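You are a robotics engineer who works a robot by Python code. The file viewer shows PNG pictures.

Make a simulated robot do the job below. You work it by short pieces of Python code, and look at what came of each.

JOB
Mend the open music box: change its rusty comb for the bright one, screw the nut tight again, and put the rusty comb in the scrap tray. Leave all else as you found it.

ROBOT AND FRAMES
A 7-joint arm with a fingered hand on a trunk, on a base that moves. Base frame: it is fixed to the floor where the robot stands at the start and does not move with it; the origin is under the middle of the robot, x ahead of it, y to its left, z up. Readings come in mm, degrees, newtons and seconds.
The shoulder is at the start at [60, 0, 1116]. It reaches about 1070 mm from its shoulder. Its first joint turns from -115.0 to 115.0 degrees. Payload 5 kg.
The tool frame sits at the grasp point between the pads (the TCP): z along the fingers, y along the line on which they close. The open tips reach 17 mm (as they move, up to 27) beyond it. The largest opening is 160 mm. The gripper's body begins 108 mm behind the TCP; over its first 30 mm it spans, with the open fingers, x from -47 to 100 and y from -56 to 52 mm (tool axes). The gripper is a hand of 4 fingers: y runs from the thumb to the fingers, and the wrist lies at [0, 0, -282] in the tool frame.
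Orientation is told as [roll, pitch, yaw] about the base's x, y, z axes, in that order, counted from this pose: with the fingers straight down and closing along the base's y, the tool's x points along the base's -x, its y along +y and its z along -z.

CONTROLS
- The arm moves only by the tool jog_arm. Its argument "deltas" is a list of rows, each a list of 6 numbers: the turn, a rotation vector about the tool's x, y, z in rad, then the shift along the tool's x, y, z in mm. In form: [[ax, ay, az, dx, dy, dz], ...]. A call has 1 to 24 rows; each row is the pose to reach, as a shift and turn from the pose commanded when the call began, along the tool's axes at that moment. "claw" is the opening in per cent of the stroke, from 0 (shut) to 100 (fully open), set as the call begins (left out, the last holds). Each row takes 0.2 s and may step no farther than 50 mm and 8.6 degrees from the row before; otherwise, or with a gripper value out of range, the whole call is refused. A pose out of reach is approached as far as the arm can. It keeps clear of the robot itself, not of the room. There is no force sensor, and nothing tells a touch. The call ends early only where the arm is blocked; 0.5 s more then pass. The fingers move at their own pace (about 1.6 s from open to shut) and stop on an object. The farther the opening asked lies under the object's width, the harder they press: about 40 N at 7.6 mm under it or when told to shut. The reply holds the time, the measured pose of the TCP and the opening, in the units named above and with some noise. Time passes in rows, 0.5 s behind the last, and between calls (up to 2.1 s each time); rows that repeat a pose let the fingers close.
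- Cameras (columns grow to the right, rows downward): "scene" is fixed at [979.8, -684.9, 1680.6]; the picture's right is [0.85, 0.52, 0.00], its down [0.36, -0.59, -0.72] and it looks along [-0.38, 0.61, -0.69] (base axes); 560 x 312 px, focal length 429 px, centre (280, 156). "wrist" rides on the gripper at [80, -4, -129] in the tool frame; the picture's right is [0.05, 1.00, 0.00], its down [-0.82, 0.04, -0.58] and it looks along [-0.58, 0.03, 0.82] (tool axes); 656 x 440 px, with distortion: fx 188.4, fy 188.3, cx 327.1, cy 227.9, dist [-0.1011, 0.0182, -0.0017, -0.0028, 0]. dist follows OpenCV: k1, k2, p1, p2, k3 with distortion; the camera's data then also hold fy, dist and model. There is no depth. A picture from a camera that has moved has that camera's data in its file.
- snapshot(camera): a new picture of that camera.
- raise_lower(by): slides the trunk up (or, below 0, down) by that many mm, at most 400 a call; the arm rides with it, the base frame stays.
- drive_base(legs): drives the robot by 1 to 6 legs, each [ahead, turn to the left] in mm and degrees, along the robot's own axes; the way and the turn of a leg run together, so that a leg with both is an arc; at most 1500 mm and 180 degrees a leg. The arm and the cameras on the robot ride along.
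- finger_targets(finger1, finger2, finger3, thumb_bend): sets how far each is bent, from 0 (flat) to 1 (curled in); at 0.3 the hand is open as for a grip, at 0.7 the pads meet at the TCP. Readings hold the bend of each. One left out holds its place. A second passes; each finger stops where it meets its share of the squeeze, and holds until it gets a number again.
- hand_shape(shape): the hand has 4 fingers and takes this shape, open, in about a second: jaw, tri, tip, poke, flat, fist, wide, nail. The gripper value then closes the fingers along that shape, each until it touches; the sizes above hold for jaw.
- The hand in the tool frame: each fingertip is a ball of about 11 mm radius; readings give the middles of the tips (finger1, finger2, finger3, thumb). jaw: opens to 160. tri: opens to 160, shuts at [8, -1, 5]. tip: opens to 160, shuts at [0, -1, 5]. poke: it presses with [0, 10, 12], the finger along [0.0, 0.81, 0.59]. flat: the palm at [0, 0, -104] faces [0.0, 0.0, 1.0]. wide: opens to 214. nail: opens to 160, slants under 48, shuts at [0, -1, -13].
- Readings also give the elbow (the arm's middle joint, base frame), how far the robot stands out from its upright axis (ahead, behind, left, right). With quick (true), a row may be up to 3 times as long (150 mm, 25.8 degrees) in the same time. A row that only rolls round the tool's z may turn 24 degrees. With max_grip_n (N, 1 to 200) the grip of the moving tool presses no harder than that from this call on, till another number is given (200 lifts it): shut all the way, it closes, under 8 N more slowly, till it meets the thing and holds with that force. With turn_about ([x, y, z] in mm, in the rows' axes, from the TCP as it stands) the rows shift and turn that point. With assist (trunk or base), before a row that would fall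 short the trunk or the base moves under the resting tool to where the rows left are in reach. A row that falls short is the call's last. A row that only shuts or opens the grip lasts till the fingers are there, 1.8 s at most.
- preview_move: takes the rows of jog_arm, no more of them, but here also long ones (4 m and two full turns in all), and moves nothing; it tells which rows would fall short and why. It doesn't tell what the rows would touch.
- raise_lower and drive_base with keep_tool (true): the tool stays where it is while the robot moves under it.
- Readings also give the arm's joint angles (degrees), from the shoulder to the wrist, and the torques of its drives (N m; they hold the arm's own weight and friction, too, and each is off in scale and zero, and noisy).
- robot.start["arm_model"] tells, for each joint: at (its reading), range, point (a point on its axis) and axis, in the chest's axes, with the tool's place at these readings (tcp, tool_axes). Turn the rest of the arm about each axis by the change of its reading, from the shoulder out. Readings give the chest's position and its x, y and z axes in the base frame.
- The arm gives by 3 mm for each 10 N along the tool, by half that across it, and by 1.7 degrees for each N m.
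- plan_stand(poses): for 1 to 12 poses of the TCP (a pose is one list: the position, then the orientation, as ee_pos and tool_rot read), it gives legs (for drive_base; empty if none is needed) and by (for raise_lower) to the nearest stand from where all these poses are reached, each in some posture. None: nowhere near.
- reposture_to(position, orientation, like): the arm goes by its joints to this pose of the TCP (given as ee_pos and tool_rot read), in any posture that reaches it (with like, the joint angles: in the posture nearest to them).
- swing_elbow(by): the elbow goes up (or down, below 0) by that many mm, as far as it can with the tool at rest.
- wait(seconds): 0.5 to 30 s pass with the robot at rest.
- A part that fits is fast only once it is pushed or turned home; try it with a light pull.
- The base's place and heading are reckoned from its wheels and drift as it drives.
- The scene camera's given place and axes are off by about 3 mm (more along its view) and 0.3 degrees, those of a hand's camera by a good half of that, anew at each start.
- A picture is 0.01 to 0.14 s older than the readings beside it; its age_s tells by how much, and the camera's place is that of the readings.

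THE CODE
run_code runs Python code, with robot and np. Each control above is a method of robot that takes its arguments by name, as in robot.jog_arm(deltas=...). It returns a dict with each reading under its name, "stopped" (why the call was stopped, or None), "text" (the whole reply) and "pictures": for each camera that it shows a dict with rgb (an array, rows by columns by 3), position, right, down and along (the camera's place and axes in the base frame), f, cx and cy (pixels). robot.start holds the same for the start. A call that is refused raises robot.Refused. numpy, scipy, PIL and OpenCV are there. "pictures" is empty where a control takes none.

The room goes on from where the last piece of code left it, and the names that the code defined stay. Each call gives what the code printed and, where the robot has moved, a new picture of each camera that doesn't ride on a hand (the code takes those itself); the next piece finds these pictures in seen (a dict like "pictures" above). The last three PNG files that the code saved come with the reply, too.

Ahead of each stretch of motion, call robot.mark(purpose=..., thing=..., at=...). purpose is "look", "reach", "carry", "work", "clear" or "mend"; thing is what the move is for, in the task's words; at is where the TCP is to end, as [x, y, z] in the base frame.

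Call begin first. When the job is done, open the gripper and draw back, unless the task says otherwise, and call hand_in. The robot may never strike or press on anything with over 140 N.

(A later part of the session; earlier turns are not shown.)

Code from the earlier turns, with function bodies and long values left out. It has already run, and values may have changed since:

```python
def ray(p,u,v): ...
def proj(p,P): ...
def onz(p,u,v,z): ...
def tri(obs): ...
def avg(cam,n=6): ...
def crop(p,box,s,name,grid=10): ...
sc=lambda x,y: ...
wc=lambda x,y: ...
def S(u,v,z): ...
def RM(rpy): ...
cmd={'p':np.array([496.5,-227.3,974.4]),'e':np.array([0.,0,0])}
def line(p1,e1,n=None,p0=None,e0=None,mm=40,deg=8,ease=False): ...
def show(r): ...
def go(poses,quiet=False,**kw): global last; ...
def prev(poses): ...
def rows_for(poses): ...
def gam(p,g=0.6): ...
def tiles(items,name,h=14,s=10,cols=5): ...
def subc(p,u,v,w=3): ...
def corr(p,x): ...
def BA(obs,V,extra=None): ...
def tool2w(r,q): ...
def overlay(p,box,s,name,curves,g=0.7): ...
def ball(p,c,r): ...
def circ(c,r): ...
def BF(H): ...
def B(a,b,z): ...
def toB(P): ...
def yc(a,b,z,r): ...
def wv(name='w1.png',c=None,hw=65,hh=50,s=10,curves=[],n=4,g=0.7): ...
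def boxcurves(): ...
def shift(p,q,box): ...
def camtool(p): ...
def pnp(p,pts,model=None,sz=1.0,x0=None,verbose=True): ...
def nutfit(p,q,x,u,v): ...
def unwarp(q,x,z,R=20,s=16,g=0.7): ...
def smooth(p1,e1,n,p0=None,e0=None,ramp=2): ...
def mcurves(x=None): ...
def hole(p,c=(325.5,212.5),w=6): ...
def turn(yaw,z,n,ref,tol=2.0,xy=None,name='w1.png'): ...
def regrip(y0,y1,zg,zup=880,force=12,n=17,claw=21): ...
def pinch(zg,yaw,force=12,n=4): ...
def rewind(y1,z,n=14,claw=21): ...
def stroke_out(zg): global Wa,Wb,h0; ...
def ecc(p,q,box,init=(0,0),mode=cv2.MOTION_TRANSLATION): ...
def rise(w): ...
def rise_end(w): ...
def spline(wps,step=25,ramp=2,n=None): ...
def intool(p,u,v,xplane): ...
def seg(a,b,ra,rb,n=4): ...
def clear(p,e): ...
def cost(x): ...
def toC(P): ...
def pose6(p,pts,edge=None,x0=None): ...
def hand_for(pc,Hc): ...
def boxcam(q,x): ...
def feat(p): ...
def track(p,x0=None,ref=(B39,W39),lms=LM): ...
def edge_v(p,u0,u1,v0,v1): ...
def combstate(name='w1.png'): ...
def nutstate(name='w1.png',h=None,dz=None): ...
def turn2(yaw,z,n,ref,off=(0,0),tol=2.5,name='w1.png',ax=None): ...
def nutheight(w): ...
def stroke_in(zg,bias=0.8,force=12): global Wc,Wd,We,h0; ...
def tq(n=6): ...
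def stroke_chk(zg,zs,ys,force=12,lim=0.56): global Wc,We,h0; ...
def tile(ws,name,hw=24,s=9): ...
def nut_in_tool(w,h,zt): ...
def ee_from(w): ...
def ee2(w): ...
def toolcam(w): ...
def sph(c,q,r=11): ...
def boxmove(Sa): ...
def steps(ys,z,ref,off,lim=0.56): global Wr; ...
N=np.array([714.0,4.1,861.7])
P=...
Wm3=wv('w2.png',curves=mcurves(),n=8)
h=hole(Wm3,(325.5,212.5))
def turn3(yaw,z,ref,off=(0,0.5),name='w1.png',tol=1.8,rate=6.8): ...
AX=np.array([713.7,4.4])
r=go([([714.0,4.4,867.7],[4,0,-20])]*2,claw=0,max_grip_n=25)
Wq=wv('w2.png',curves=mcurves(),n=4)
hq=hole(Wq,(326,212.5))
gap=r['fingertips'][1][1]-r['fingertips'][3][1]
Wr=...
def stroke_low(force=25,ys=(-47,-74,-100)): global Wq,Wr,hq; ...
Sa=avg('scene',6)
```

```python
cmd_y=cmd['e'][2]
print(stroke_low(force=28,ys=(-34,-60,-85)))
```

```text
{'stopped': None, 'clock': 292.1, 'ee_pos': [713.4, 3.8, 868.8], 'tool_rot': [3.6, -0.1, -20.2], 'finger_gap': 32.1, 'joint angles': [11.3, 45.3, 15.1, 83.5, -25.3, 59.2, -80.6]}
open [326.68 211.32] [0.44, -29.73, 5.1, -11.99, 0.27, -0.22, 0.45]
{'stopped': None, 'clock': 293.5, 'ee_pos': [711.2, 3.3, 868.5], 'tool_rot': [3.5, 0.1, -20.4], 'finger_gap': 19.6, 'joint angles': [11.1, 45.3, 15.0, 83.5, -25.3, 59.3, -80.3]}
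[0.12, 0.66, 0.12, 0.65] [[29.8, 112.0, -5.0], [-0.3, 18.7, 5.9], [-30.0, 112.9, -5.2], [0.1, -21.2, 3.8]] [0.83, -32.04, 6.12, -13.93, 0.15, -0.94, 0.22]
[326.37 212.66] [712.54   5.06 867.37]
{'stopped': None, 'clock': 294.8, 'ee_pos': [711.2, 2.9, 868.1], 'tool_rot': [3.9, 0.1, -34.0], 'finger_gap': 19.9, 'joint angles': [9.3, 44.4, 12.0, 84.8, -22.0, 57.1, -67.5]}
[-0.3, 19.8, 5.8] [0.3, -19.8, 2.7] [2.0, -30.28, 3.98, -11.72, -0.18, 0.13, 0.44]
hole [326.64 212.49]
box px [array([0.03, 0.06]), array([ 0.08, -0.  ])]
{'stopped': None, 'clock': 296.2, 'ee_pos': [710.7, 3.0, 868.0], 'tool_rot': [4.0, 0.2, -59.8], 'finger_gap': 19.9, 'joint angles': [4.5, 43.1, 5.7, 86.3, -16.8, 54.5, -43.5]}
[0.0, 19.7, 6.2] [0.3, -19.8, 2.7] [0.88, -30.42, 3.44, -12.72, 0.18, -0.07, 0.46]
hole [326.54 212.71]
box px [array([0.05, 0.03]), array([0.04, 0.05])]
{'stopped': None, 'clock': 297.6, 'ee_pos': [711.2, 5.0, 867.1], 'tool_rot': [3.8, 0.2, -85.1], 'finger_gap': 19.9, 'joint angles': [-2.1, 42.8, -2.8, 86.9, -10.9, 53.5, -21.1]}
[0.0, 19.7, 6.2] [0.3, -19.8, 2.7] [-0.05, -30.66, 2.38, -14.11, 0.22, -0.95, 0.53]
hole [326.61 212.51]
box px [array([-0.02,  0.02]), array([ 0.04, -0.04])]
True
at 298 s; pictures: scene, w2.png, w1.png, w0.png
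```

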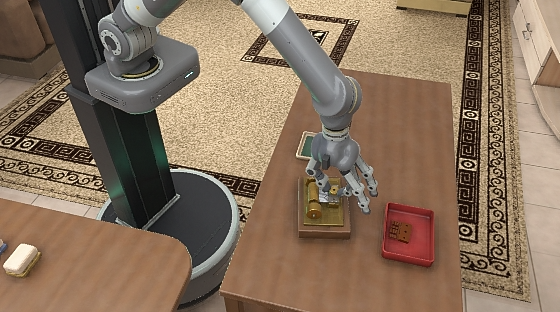

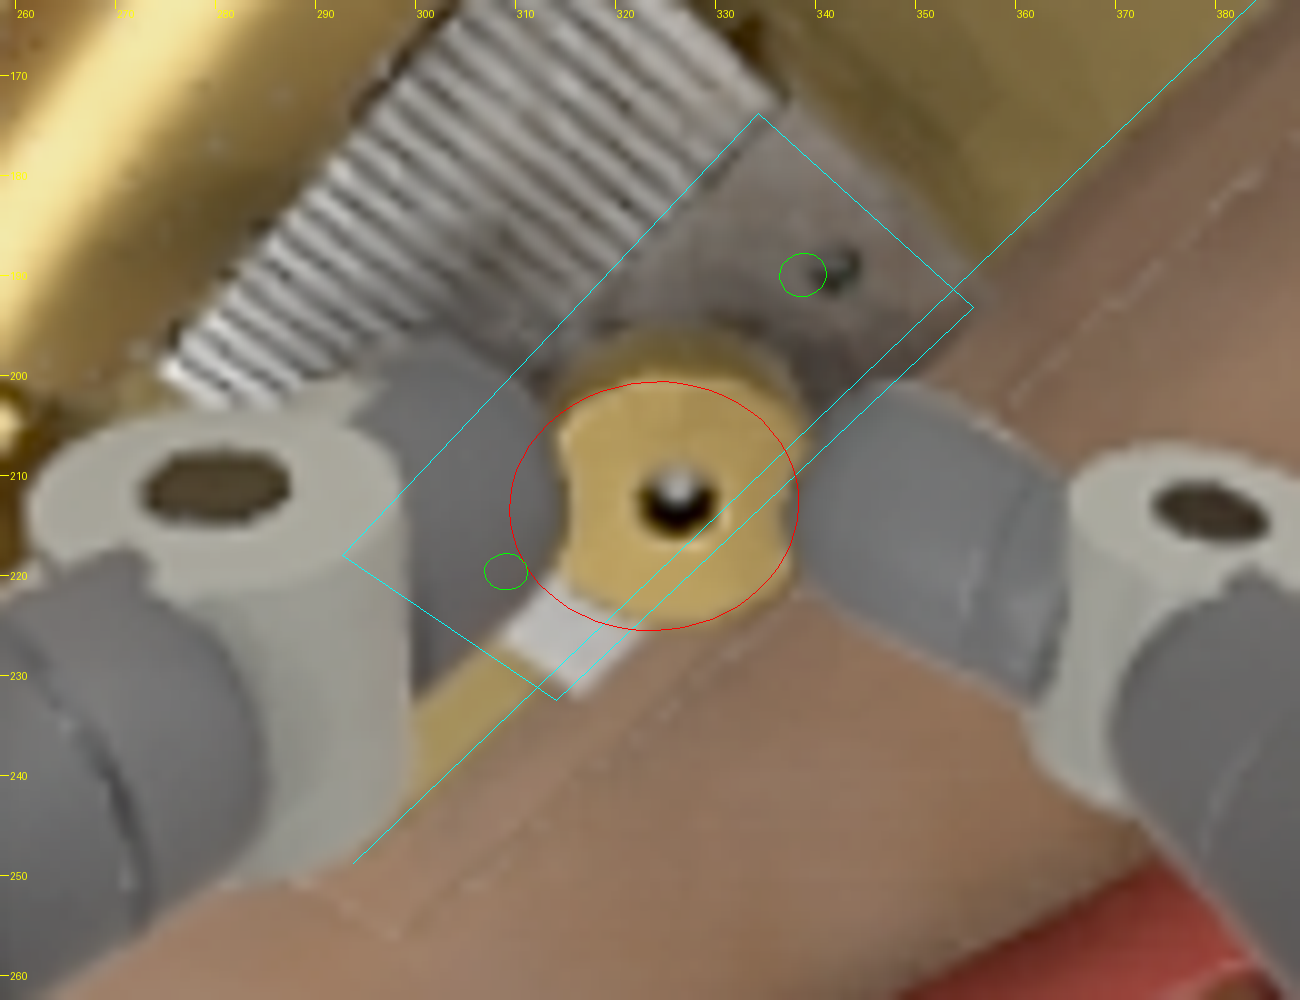

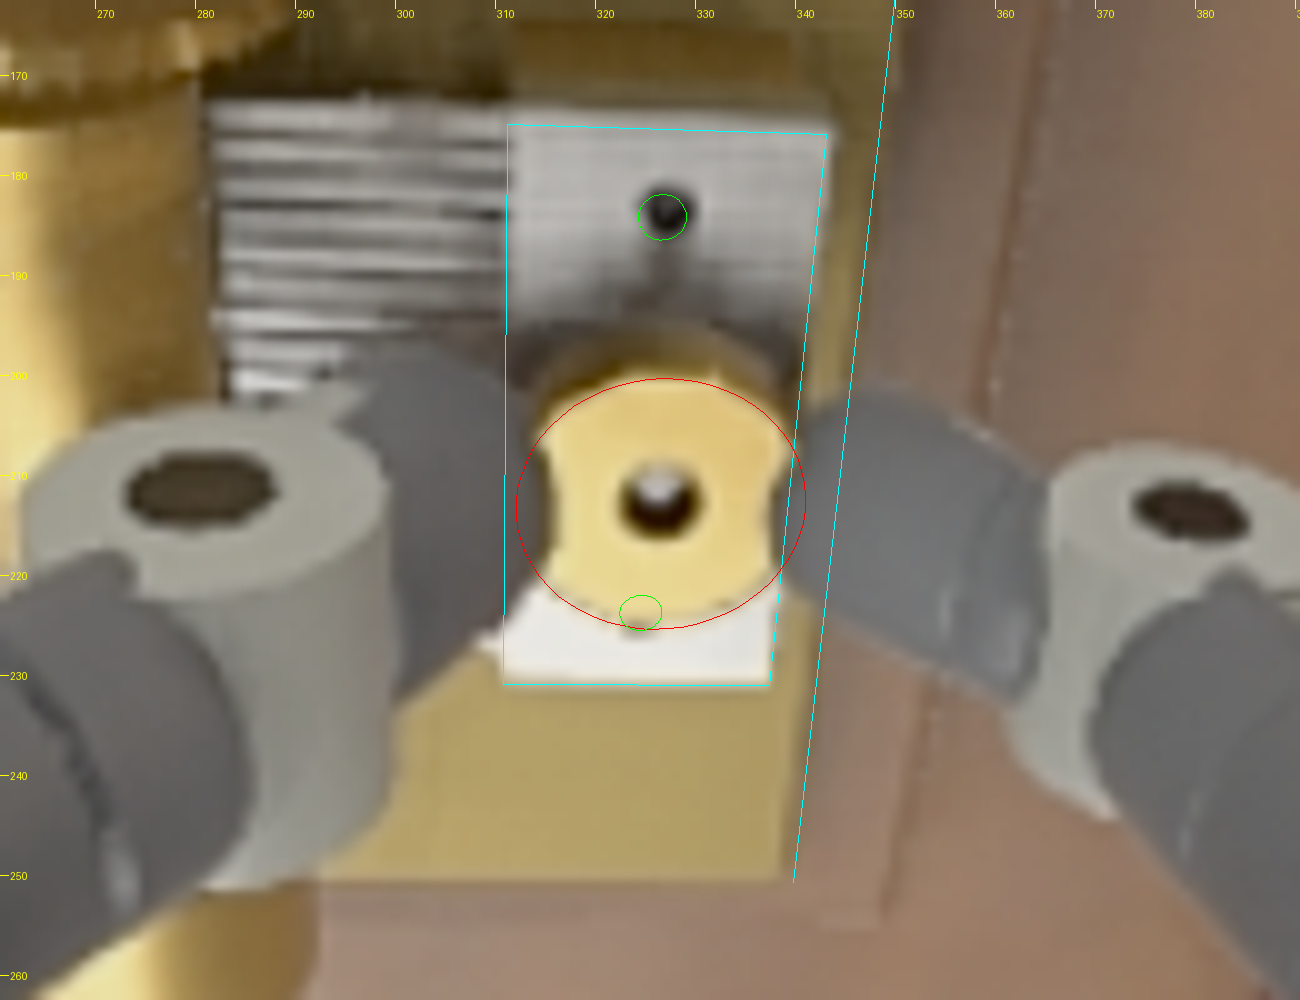

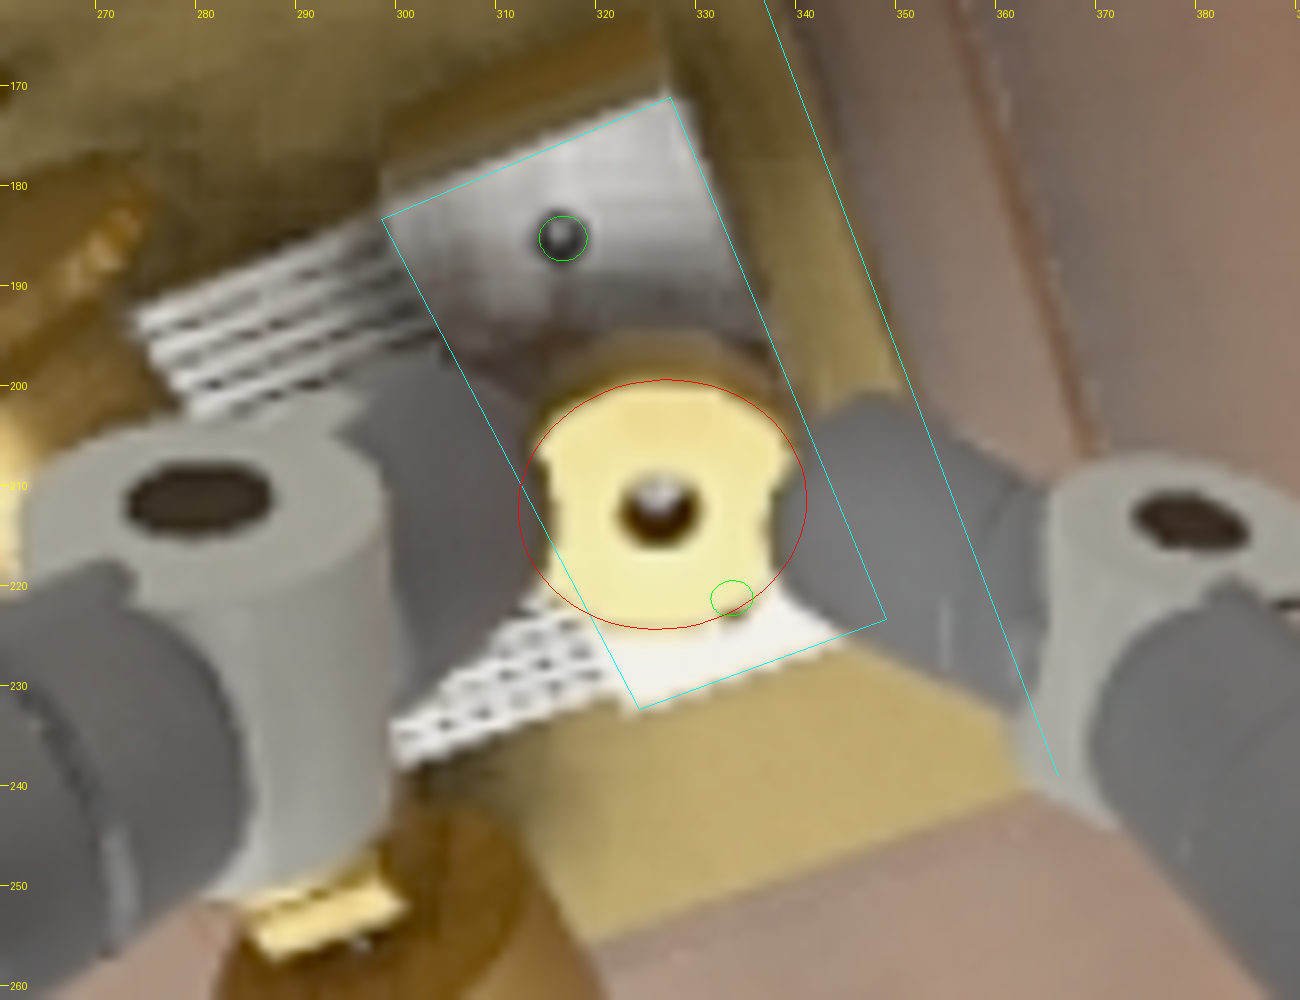

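```python
print(stroke_low(force=28,ys=(-38,-62,-86)))
```

```text
{'stopped': None, 'clock': 300.7, 'ee_pos': [712.5, 3.9, 867.3], 'tool_rot': [3.9, 0.1, -20.1], 'finger_gap': 34.6, 'joint angles': [10.8, 45.2, 14.1, 83.7, -23.9, 58.8, -81.4]}
open [326.66 211.76] [1.39, -29.42, 4.81, -11.38, 0.1, -0.37, 0.4]
{'stopped': None, 'clock': 302.2, 'ee_pos': [713.1, 4.0, 866.8], 'tool_rot': [3.8, 0.0, -20.3], 'finger_gap': 22.1, 'joint angles': [10.5, 45.4, 14.0, 83.4, -24.0, 58.9, -81.0]}
[0.09, 0.66, 0.1, 0.64] [[29.7, 116.6, -7.6], [0.3, 18.9, 4.7], [-29.9, 115.5, -7.9], [0.3, -22.7, 3.2]] [0.7, -29.29, 4.57, -12.05, 0.0, -0.08, 0.28]
[325.83 211.77] [712.66   5.11 865.81]
{'stopped': None, 'clock': 303.5, 'ee_pos': [712.8, 3.1, 866.9], 'tool_rot': [3.9, 0.1, -37.9], 'finger_gap': 21.7, 'joint angles': [7.9, 44.2, 10.0, 84.9, -20.1, 56.5, -64.7]}
[0.3, 18.9, 4.7] [0.4, -20.5, 3.3] [2.36, -29.66, 3.15, -11.11, -0.29, 0.38, 0.43]
hole [326.11 212.05]
box px [array([-0.01,  0.01]), array([ 0.08, -0.02])]
{'stopped': None, 'clock': 304.9, 'ee_pos': [712.3, 2.9, 866.9], 'tool_rot': [4.0, 0.1, -62.1], 'finger_gap': 21.7, 'joint angles': [3.1, 43.1, 3.8, 86.3, -15.3, 54.2, -42.1]}
[0.3, 18.9, 4.7] [0.4, -20.5, 3.3] [1.35, -31.09, 3.51, -13.1, -0.04, -0.3, 0.43]
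hole [325.82 212.2 ]
box px [array([0.01, 0.04]), array([0.08, 0.04])]
{'stopped': None, 'clock': 306.1, 'ee_pos': [712.2, 3.2, 866.9], 'tool_rot': [3.9, -0.1, -86.1], 'finger_gap': 21.7, 'joint angles': [-2.3, 42.9, -2.9, 86.8, -11.2, 53.5, -19.8]}
[0.3, 18.9, 4.7] [0.4, -20.5, 3.3] [0.64, -29.68, 1.98, -12.57, 0.1, -0.33, 0.41]
hole [325.94 212.1 ]
box px [array([-0.04,  0.05]), array([-0.  ,  0.08])]
True
at 306 s; pictures: scene, w2.png, w1.png, w0.png
```

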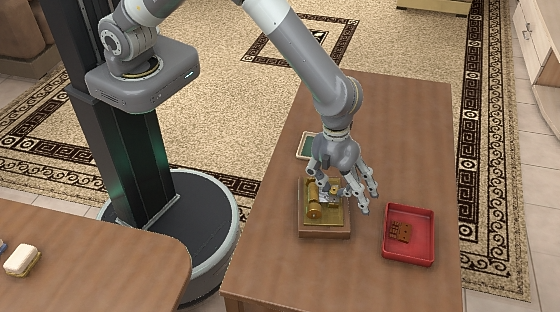

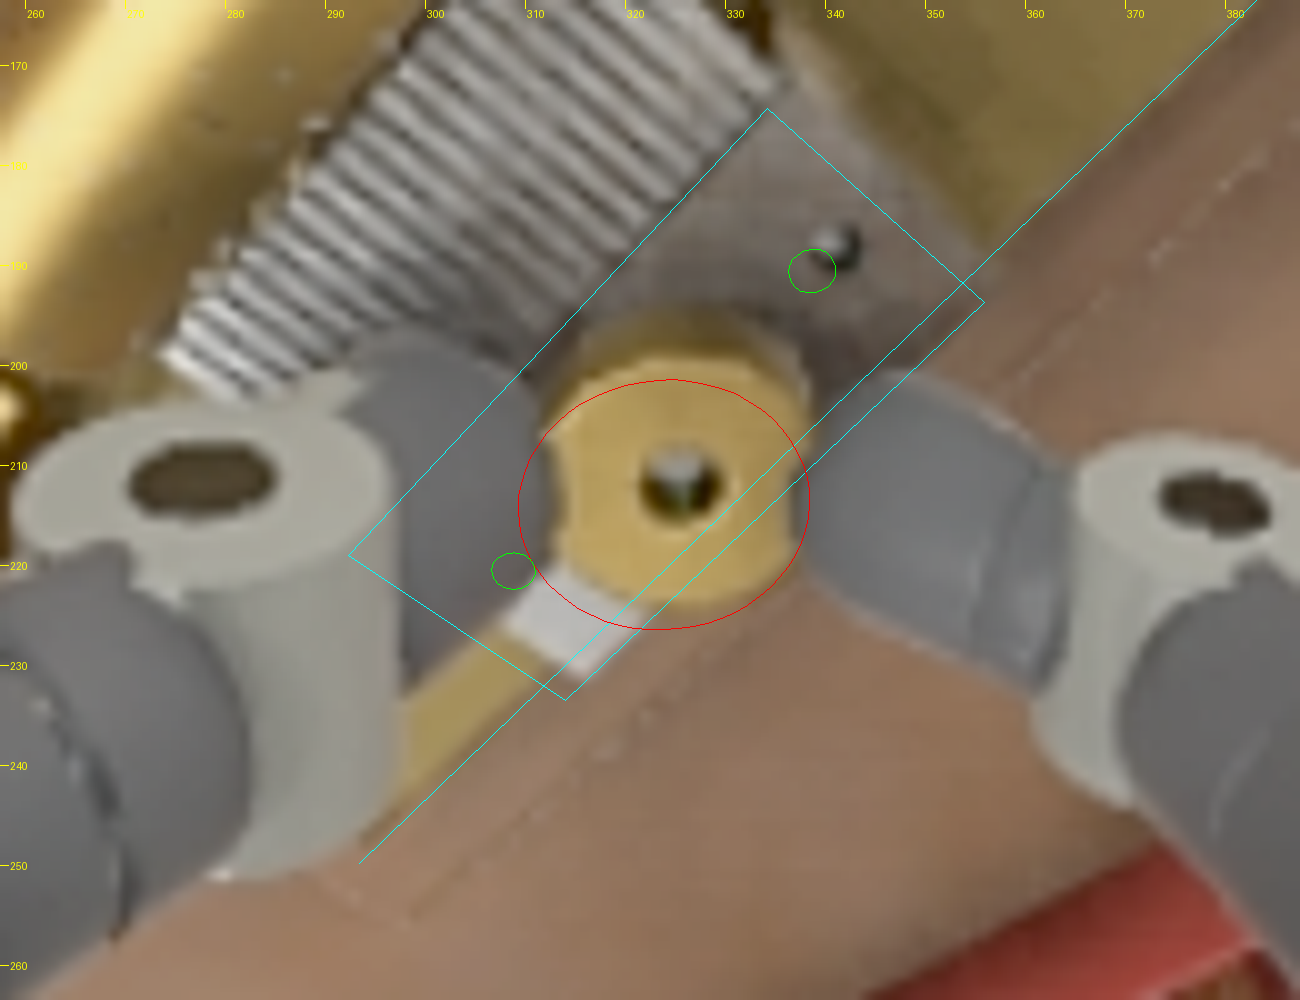

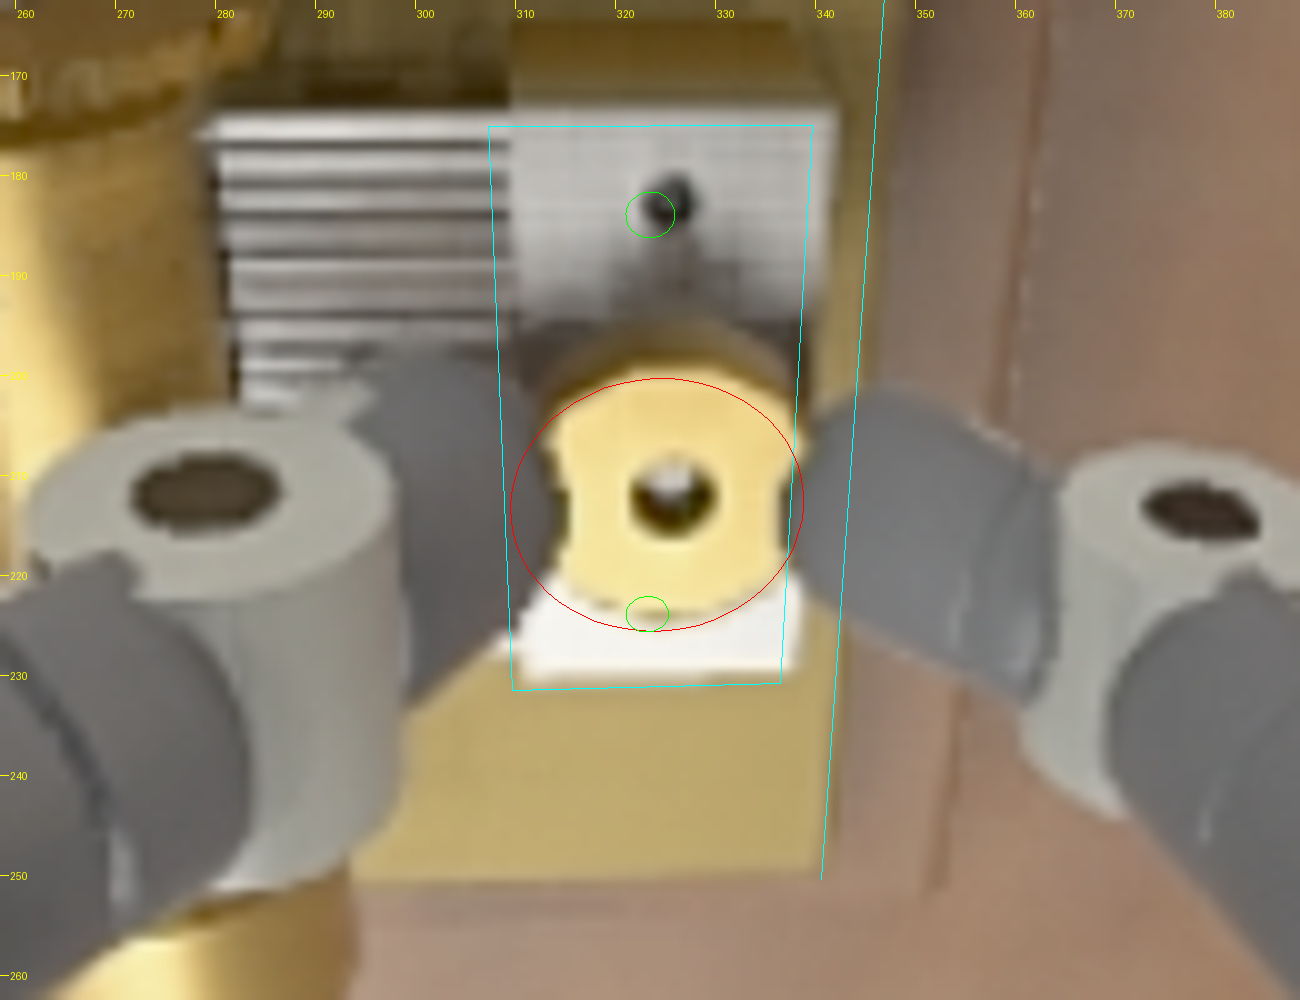

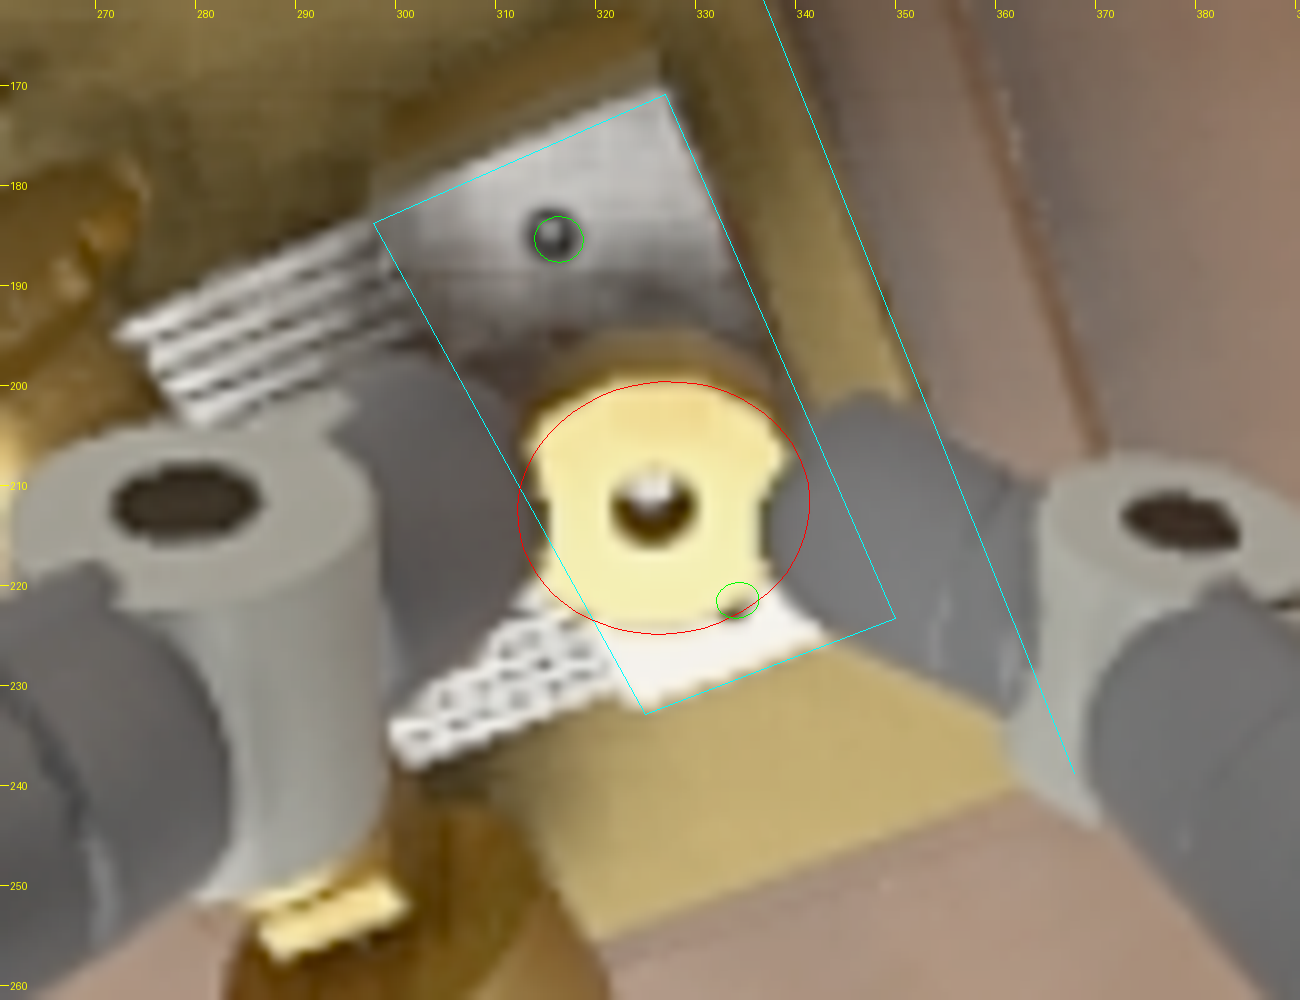

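```python
for k in range(2):
    ok=stroke_low(force=28,ys=(-43,-65,-87)); print(ok)
    if not ok: break
```

```text
{'stopped': None, 'clock': 309.1, 'ee_pos': [712.2, 2.3, 867.6], 'tool_rot': [4.0, 0.0, -20.0], 'finger_gap': 33.3, 'joint angles': [11.1, 45.3, 14.5, 83.7, -24.2, 58.7, -81.4]}
open [327.14 211.8 ] [0.9, -29.91, 5.31, -11.61, 0.32, 0.21, 0.43]
{'stopped': None, 'clock': 310.4, 'ee_pos': [712.1, 3.2, 867.0], 'tool_rot': [3.7, 0.1, -20.1], 'finger_gap': 20.7, 'joint angles': [10.8, 45.3, 14.4, 83.7, -24.4, 58.9, -81.1]}
[0.08, 0.65, 0.08, 0.65] [[29.3, 117.8, -8.6], [0.6, 19.9, 5.7], [-29.3, 116.8, -9.0], [0.1, -19.4, 2.8]] [0.73, -30.61, 4.7, -13.51, 0.04, -1.12, 0.36]
[327.4  212.12] [711.76   3.68 865.67]
{'stopped': None, 'clock': 311.8, 'ee_pos': [711.8, 3.6, 866.8], 'tool_rot': [3.7, -0.1, -43.2], 'finger_gap': 20.5, 'joint angles': [6.9, 43.8, 8.9, 85.7, -19.5, 55.6, -59.2]}
[0.6, 19.9, 5.7] [0.1, -19.4, 2.8] [0.48, -30.49, 4.04, -12.26, 0.2, -0.34, 0.47]
hole [326.99 213.05]
box px [array([-0.02,  0.06]), array([ 0.12, -0.01])]
{'stopped': None, 'clock': 313.1, 'ee_pos': [710.5, 5.3, 866.4], 'tool_rot': [3.7, 0.1, -65.3], 'finger_gap': 20.0, 'joint angles': [2.6, 43.0, 3.3, 86.5, -15.1, 54.2, -38.9]}
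[0.6, 19.9, 5.7] [0.1, -19.4, 2.8] [-0.45, -31.84, 3.97, -14.44, 0.5, -0.84, 0.48]
hole [326.65 213.11]
box px [array([-0.01,  0.03]), array([ 0.01, -0.02])]
{'stopped': None, 'clock': 314.5, 'ee_pos': [710.4, 5.5, 866.4], 'tool_rot': [3.8, -0.1, -87.1], 'finger_gap': 20.0, 'joint angles': [-2.4, 42.8, -2.9, 87.0, -11.4, 53.4, -18.5]}
[0.6, 19.9, 5.7] [0.1, -19.4, 2.8] [1.82, -31.05, 1.23, -13.96, -0.16, -1.07, 0.48]
hole [326.72 212.76]
box px [array([0.  , 0.01]), array([-0.01, -0.01])]
True
{'stopped': None, 'clock': 317.6, 'ee_pos': [712.0, 3.6, 867.5], 'tool_rot': [3.8, 0.0, -20.1], 'finger_gap': 34.2, 'joint angles': [11.0, 45.3, 14.6, 83.7, -24.7, 58.9, -80.9]}
open [327.06 212.5 ] [1.08, -29.24, 4.48, -12.03, 0.03, -0.44, 0.44]
{'stopped': None, 'clock': 319.3, 'ee_pos': [711.8, 3.5, 867.7], 'tool_rot': [3.5, 0.0, -20.4], 'finger_gap': 20.0, 'joint angles': [10.8, 45.4, 14.5, 83.6, -24.7, 59.0, -80.6]}
[0.14, 0.66, 0.16, 0.65] [[30.9, 109.5, -2.9], [0.9, 19.4, 5.7], [-30.0, 108.0, -2.5], [0.5, -20.9, 2.7]] [0.21, -29.49, 5.27, -12.22, 0.24, -0.21, 0.25]
[326.68 212.14] [712.24   4.89 867.22]
{'stopped': None, 'clock': 320.7, 'ee_pos': [711.4, 3.3, 867.3], 'tool_rot': [4.0, -0.1, -43.1], 'finger_gap': 20.3, 'joint angles': [7.4, 43.9, 9.4, 85.5, -19.6, 55.7, -59.4]}
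[0.0, 18.6, 5.5] [0.1, -18.5, 3.3] [0.3, -29.27, 4.07, -11.59, 0.23, 0.21, 0.48]
hole [326.76 212.32]
box px [array([-0.04,  0.03]), array([0.08, 0.08])]
{'stopped': None, 'clock': 321.9, 'ee_pos': [712.1, 2.5, 867.1], 'tool_rot': [3.9, 0.1, -65.0], 'finger_gap': 20.3, 'joint angles': [2.9, 43.1, 3.7, 86.4, -15.4, 54.1, -39.1]}
[0.0, 18.6, 5.5] [0.1, -18.5, 3.3] [0.31, -28.15, 3.33, -11.1, 0.14, -0.1, 0.51]
hole [326.77 212.45]
box px [array([-0.09,  0.05]), array([0.  , 0.05])]
{'stopped': None, 'clock': 323.4, 'ee_pos': [711.5, 5.3, 866.4], 'tool_rot': [3.8, -0.2, -86.8], 'finger_gap': 20.3, 'joint angles': [-2.2, 42.8, -2.6, 87.0, -11.7, 53.4, -18.5]}
[0.0, 18.6, 5.5] [0.1, -18.5, 3.3] [0.64, -29.73, 2.19, -11.57, 0.15, -0.04, 0.56]
hole [326.84 212.51]
box px [array([-0.05,  0.01]), array([ 0.04, -0.01])]
True
at 323 s; pictures: scene, w2.png, w1.png, w0.png
```

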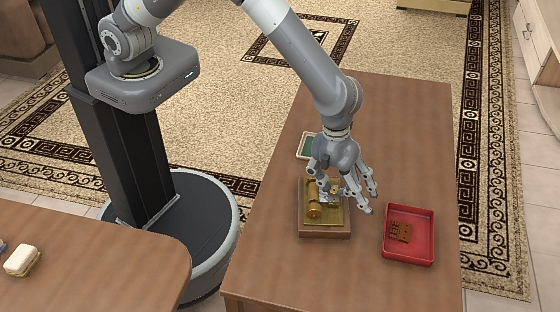

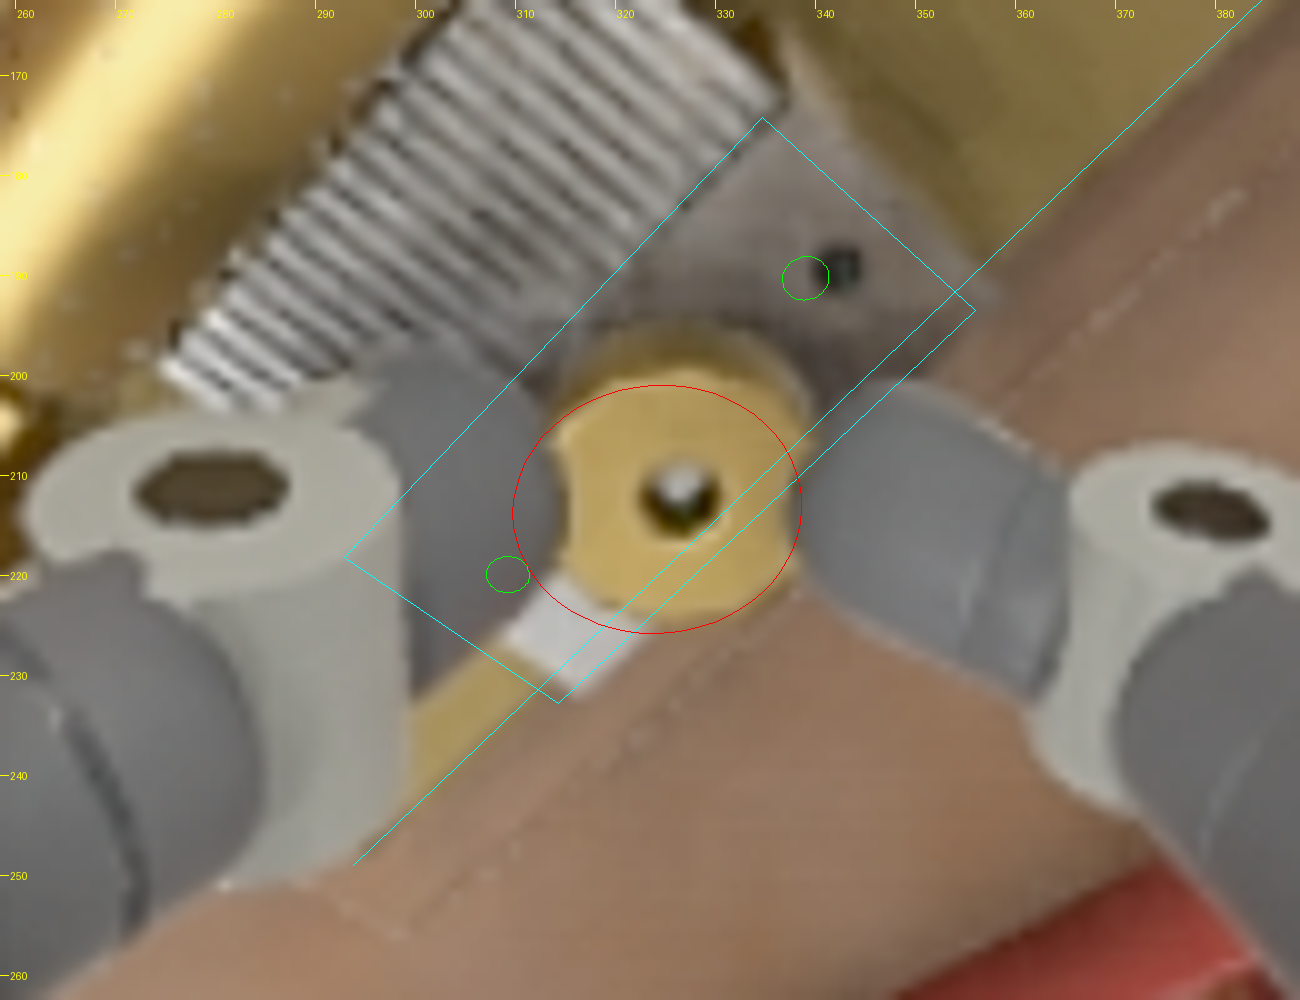

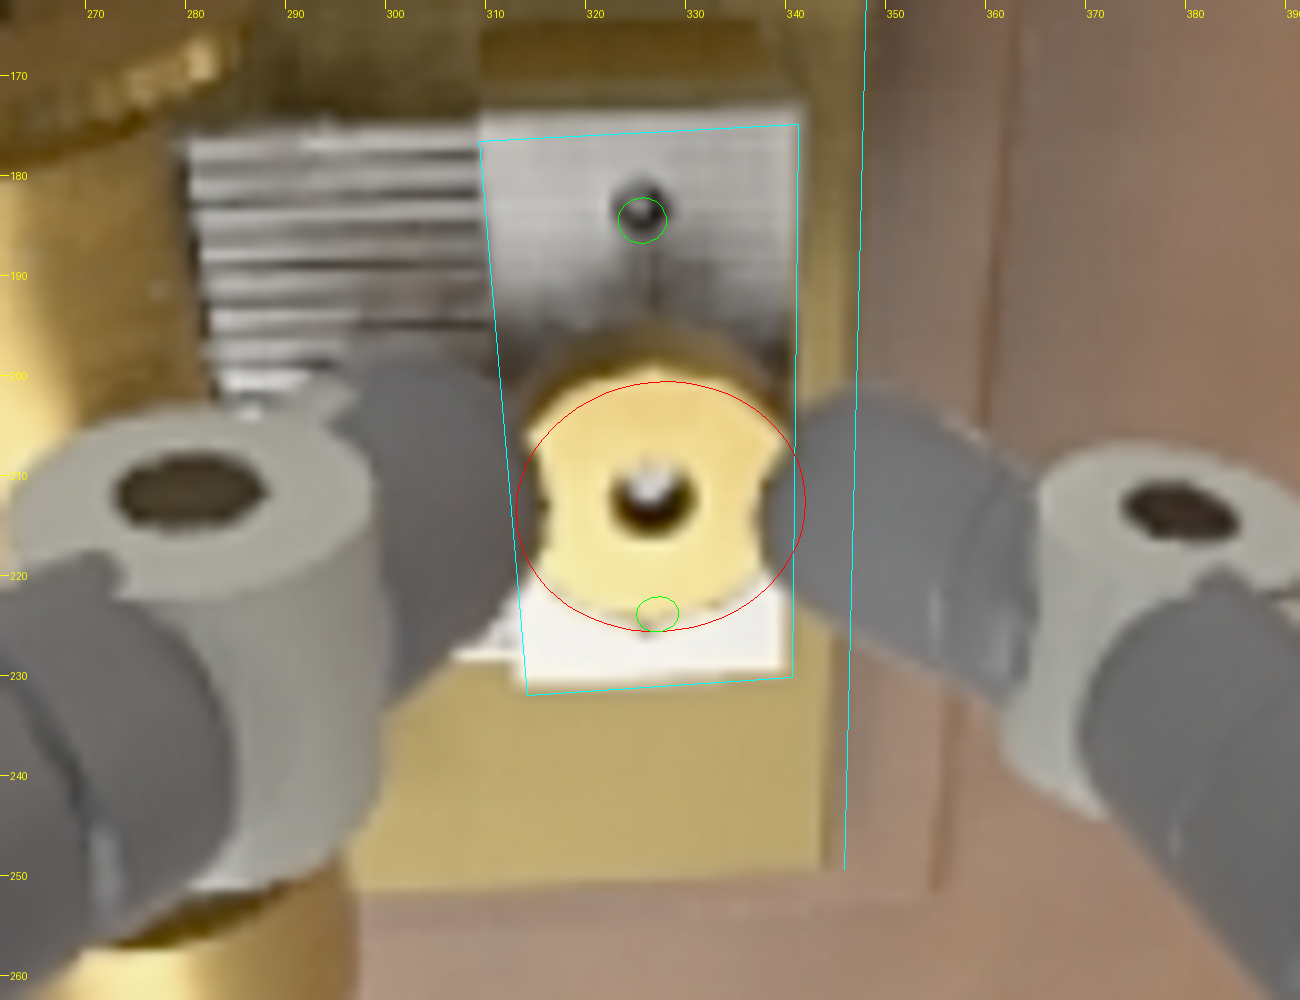

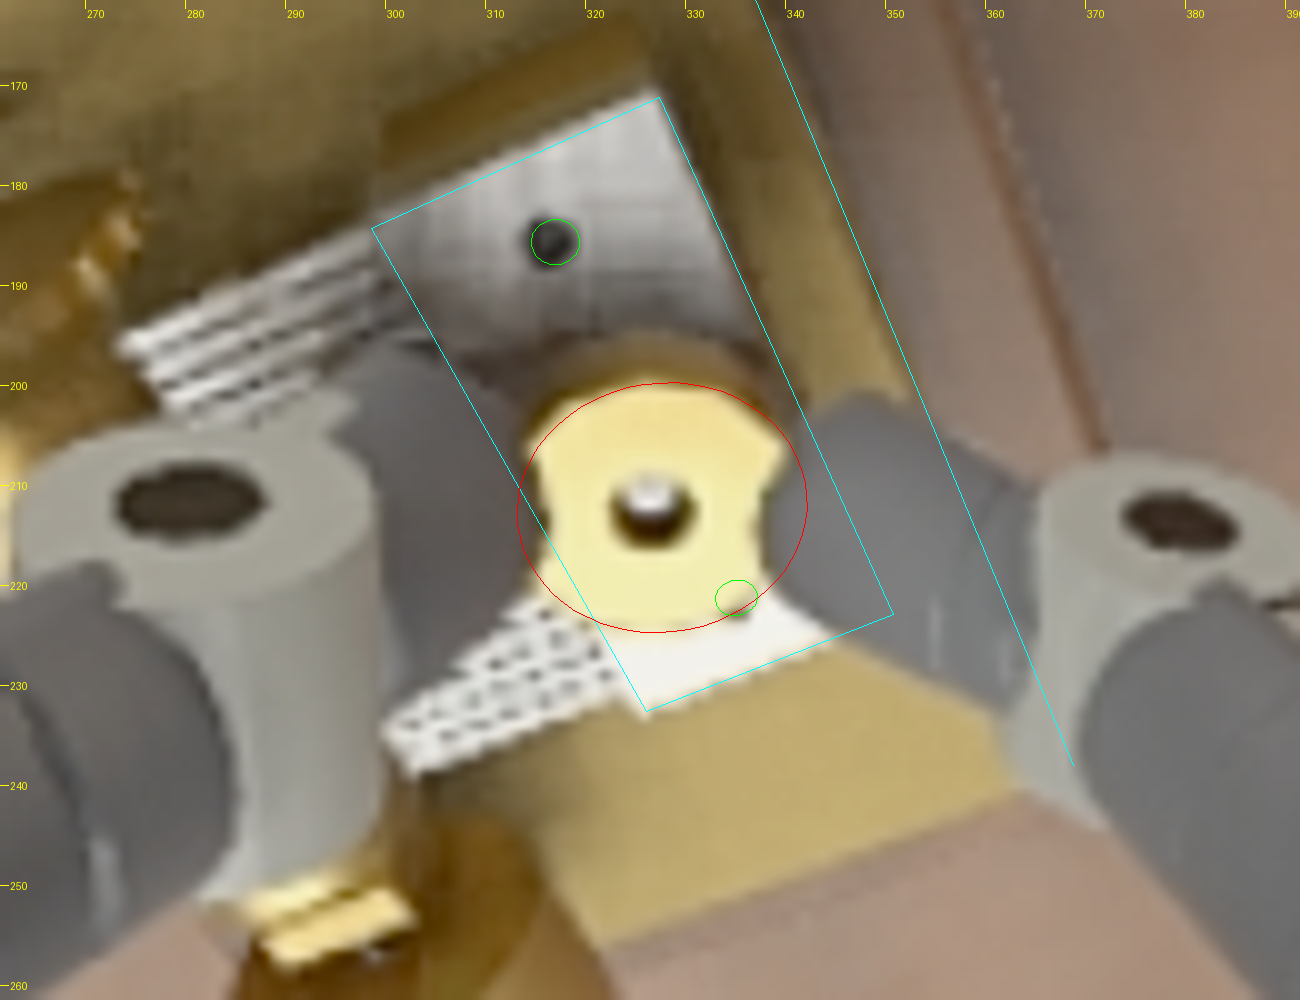

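```python
ok=stroke_low(force=28,ys=(-36,-53,-70,-87)); print(ok)
```

```text
{'stopped': None, 'clock': 326.5, 'ee_pos': [711.0, 4.1, 869.2], 'tool_rot': [3.6, 0.1, -20.1], 'finger_gap': 33.6, 'joint angles': [11.0, 45.3, 14.8, 83.6, -25.0, 59.3, -80.7]}
open [326.3  212.58] [1.47, -27.85, 4.53, -11.89, 0.1, -0.67, 0.42]
{'stopped': None, 'clock': 328.2, 'ee_pos': [713.0, 4.1, 866.9], 'tool_rot': [3.7, 0.1, -20.2], 'finger_gap': 20.4, 'joint angles': [11.1, 45.4, 14.8, 83.5, -24.9, 59.1, -80.7]}
[0.17, 0.65, 0.17, 0.65] [[30.6, 106.3, -1.4], [0.0, 20.0, 6.0], [-30.1, 107.1, -1.9], [-0.4, -20.7, 2.8]] [-0.41, -29.87, 5.94, -11.98, 0.5, 0.0, 0.33]
[326.44 212.12] [713.79   3.71 867.31]
{'stopped': None, 'clock': 329.3, 'ee_pos': [713.7, 2.1, 867.2], 'tool_rot': [4.0, -0.2, -35.8], 'finger_gap': 20.5, 'joint angles': [8.8, 44.4, 11.3, 84.8, -21.4, 56.6, -66.1]}
[-0.9, 18.8, 5.7] [-0.4, -20.7, 2.8] [-0.6, -29.98, 5.44, -10.48, 0.79, 0.92, 0.47]
hole [326.47 210.08]
box px [array([-0.04,  0.05]), array([0.08, 0.07])]
halt
False
at 329 s; pictures: scene, w2.png, w0.png
```

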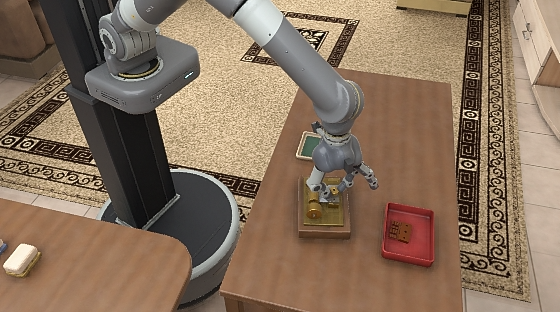

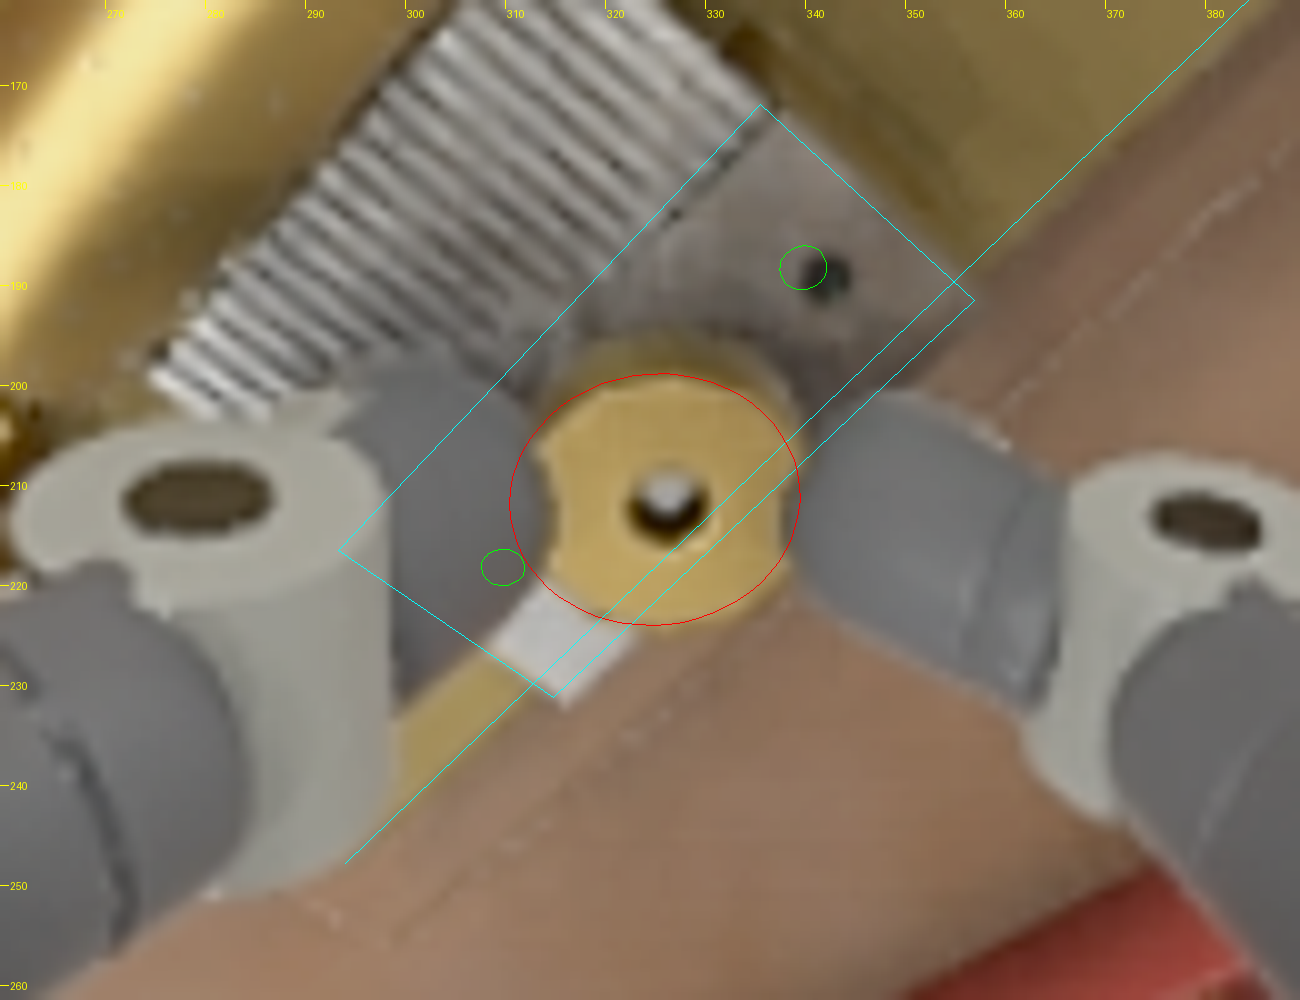

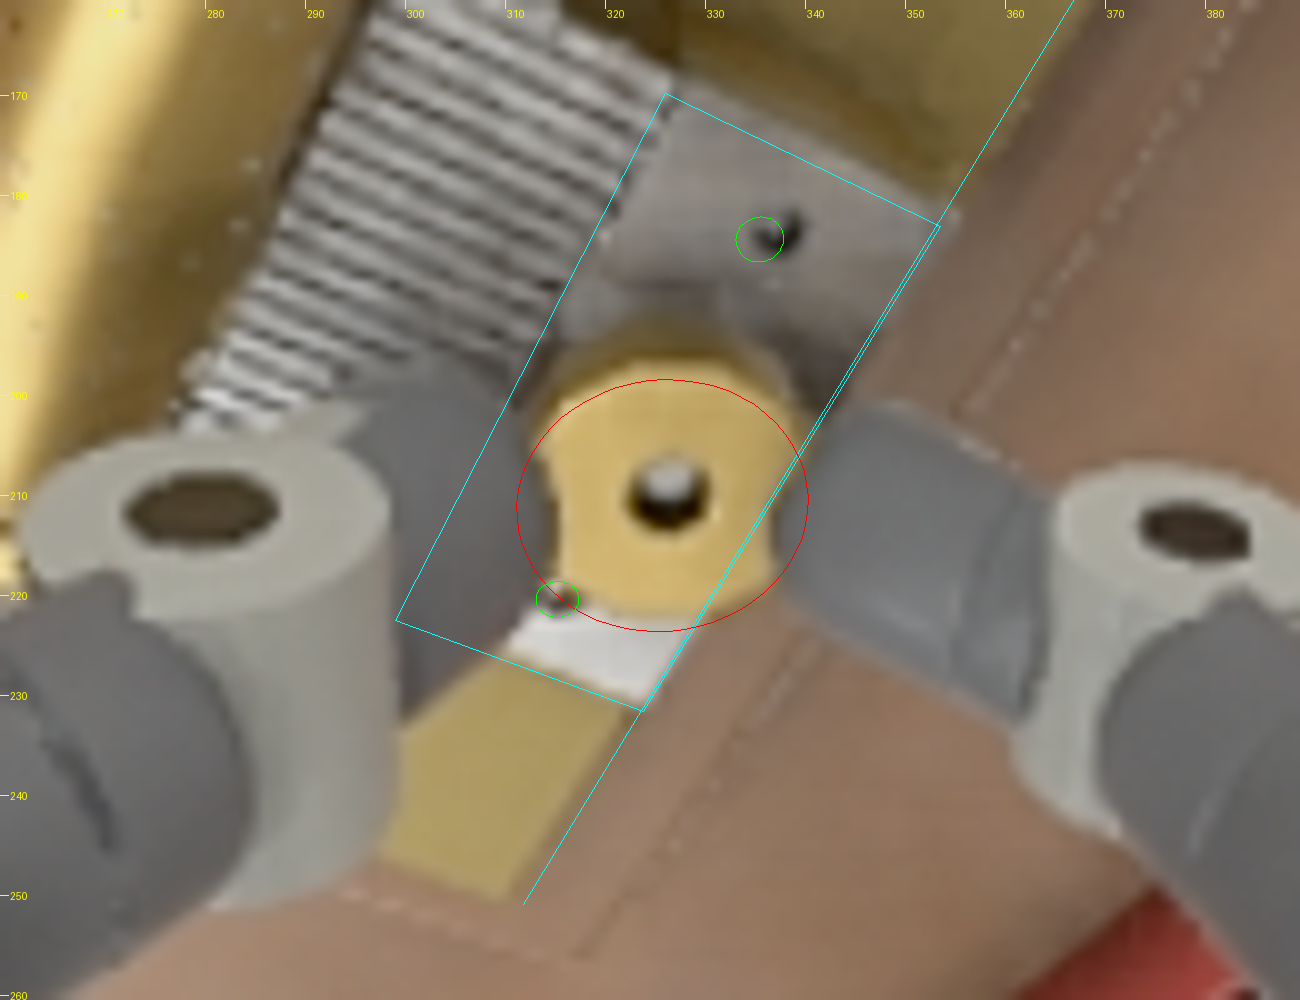

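```python
robot.mark(purpose='work',thing='nut',at=[713.2,4.2,867.4])
h1=hole(Wr,(326.5,210.5))
ok,Wr=turn3(-46,867.4,h1,name='w1.png',tol=1.0); print(ok,h1)
```

```text
{'stopped': None, 'clock': 330.1, 'ee_pos': [712.2, 4.6, 867.2], 'tool_rot': [3.9, -0.3, -45.6], 'finger_gap': 20.0, 'joint angles': [6.9, 43.7, 8.9, 85.6, -19.4, 55.4, -56.7]}
[-0.9, 18.8, 5.7] [-0.4, -20.7, 2.8] [0.58, -29.73, 3.98, -10.83, 0.38, 0.33, 0.52]
hole [326.17 211.66]
box px [array([-0.03,  0.05]), array([0.06, 0.04])]
False [326.47 210.09]
at 330 s; pictures: scene, w1.png
```

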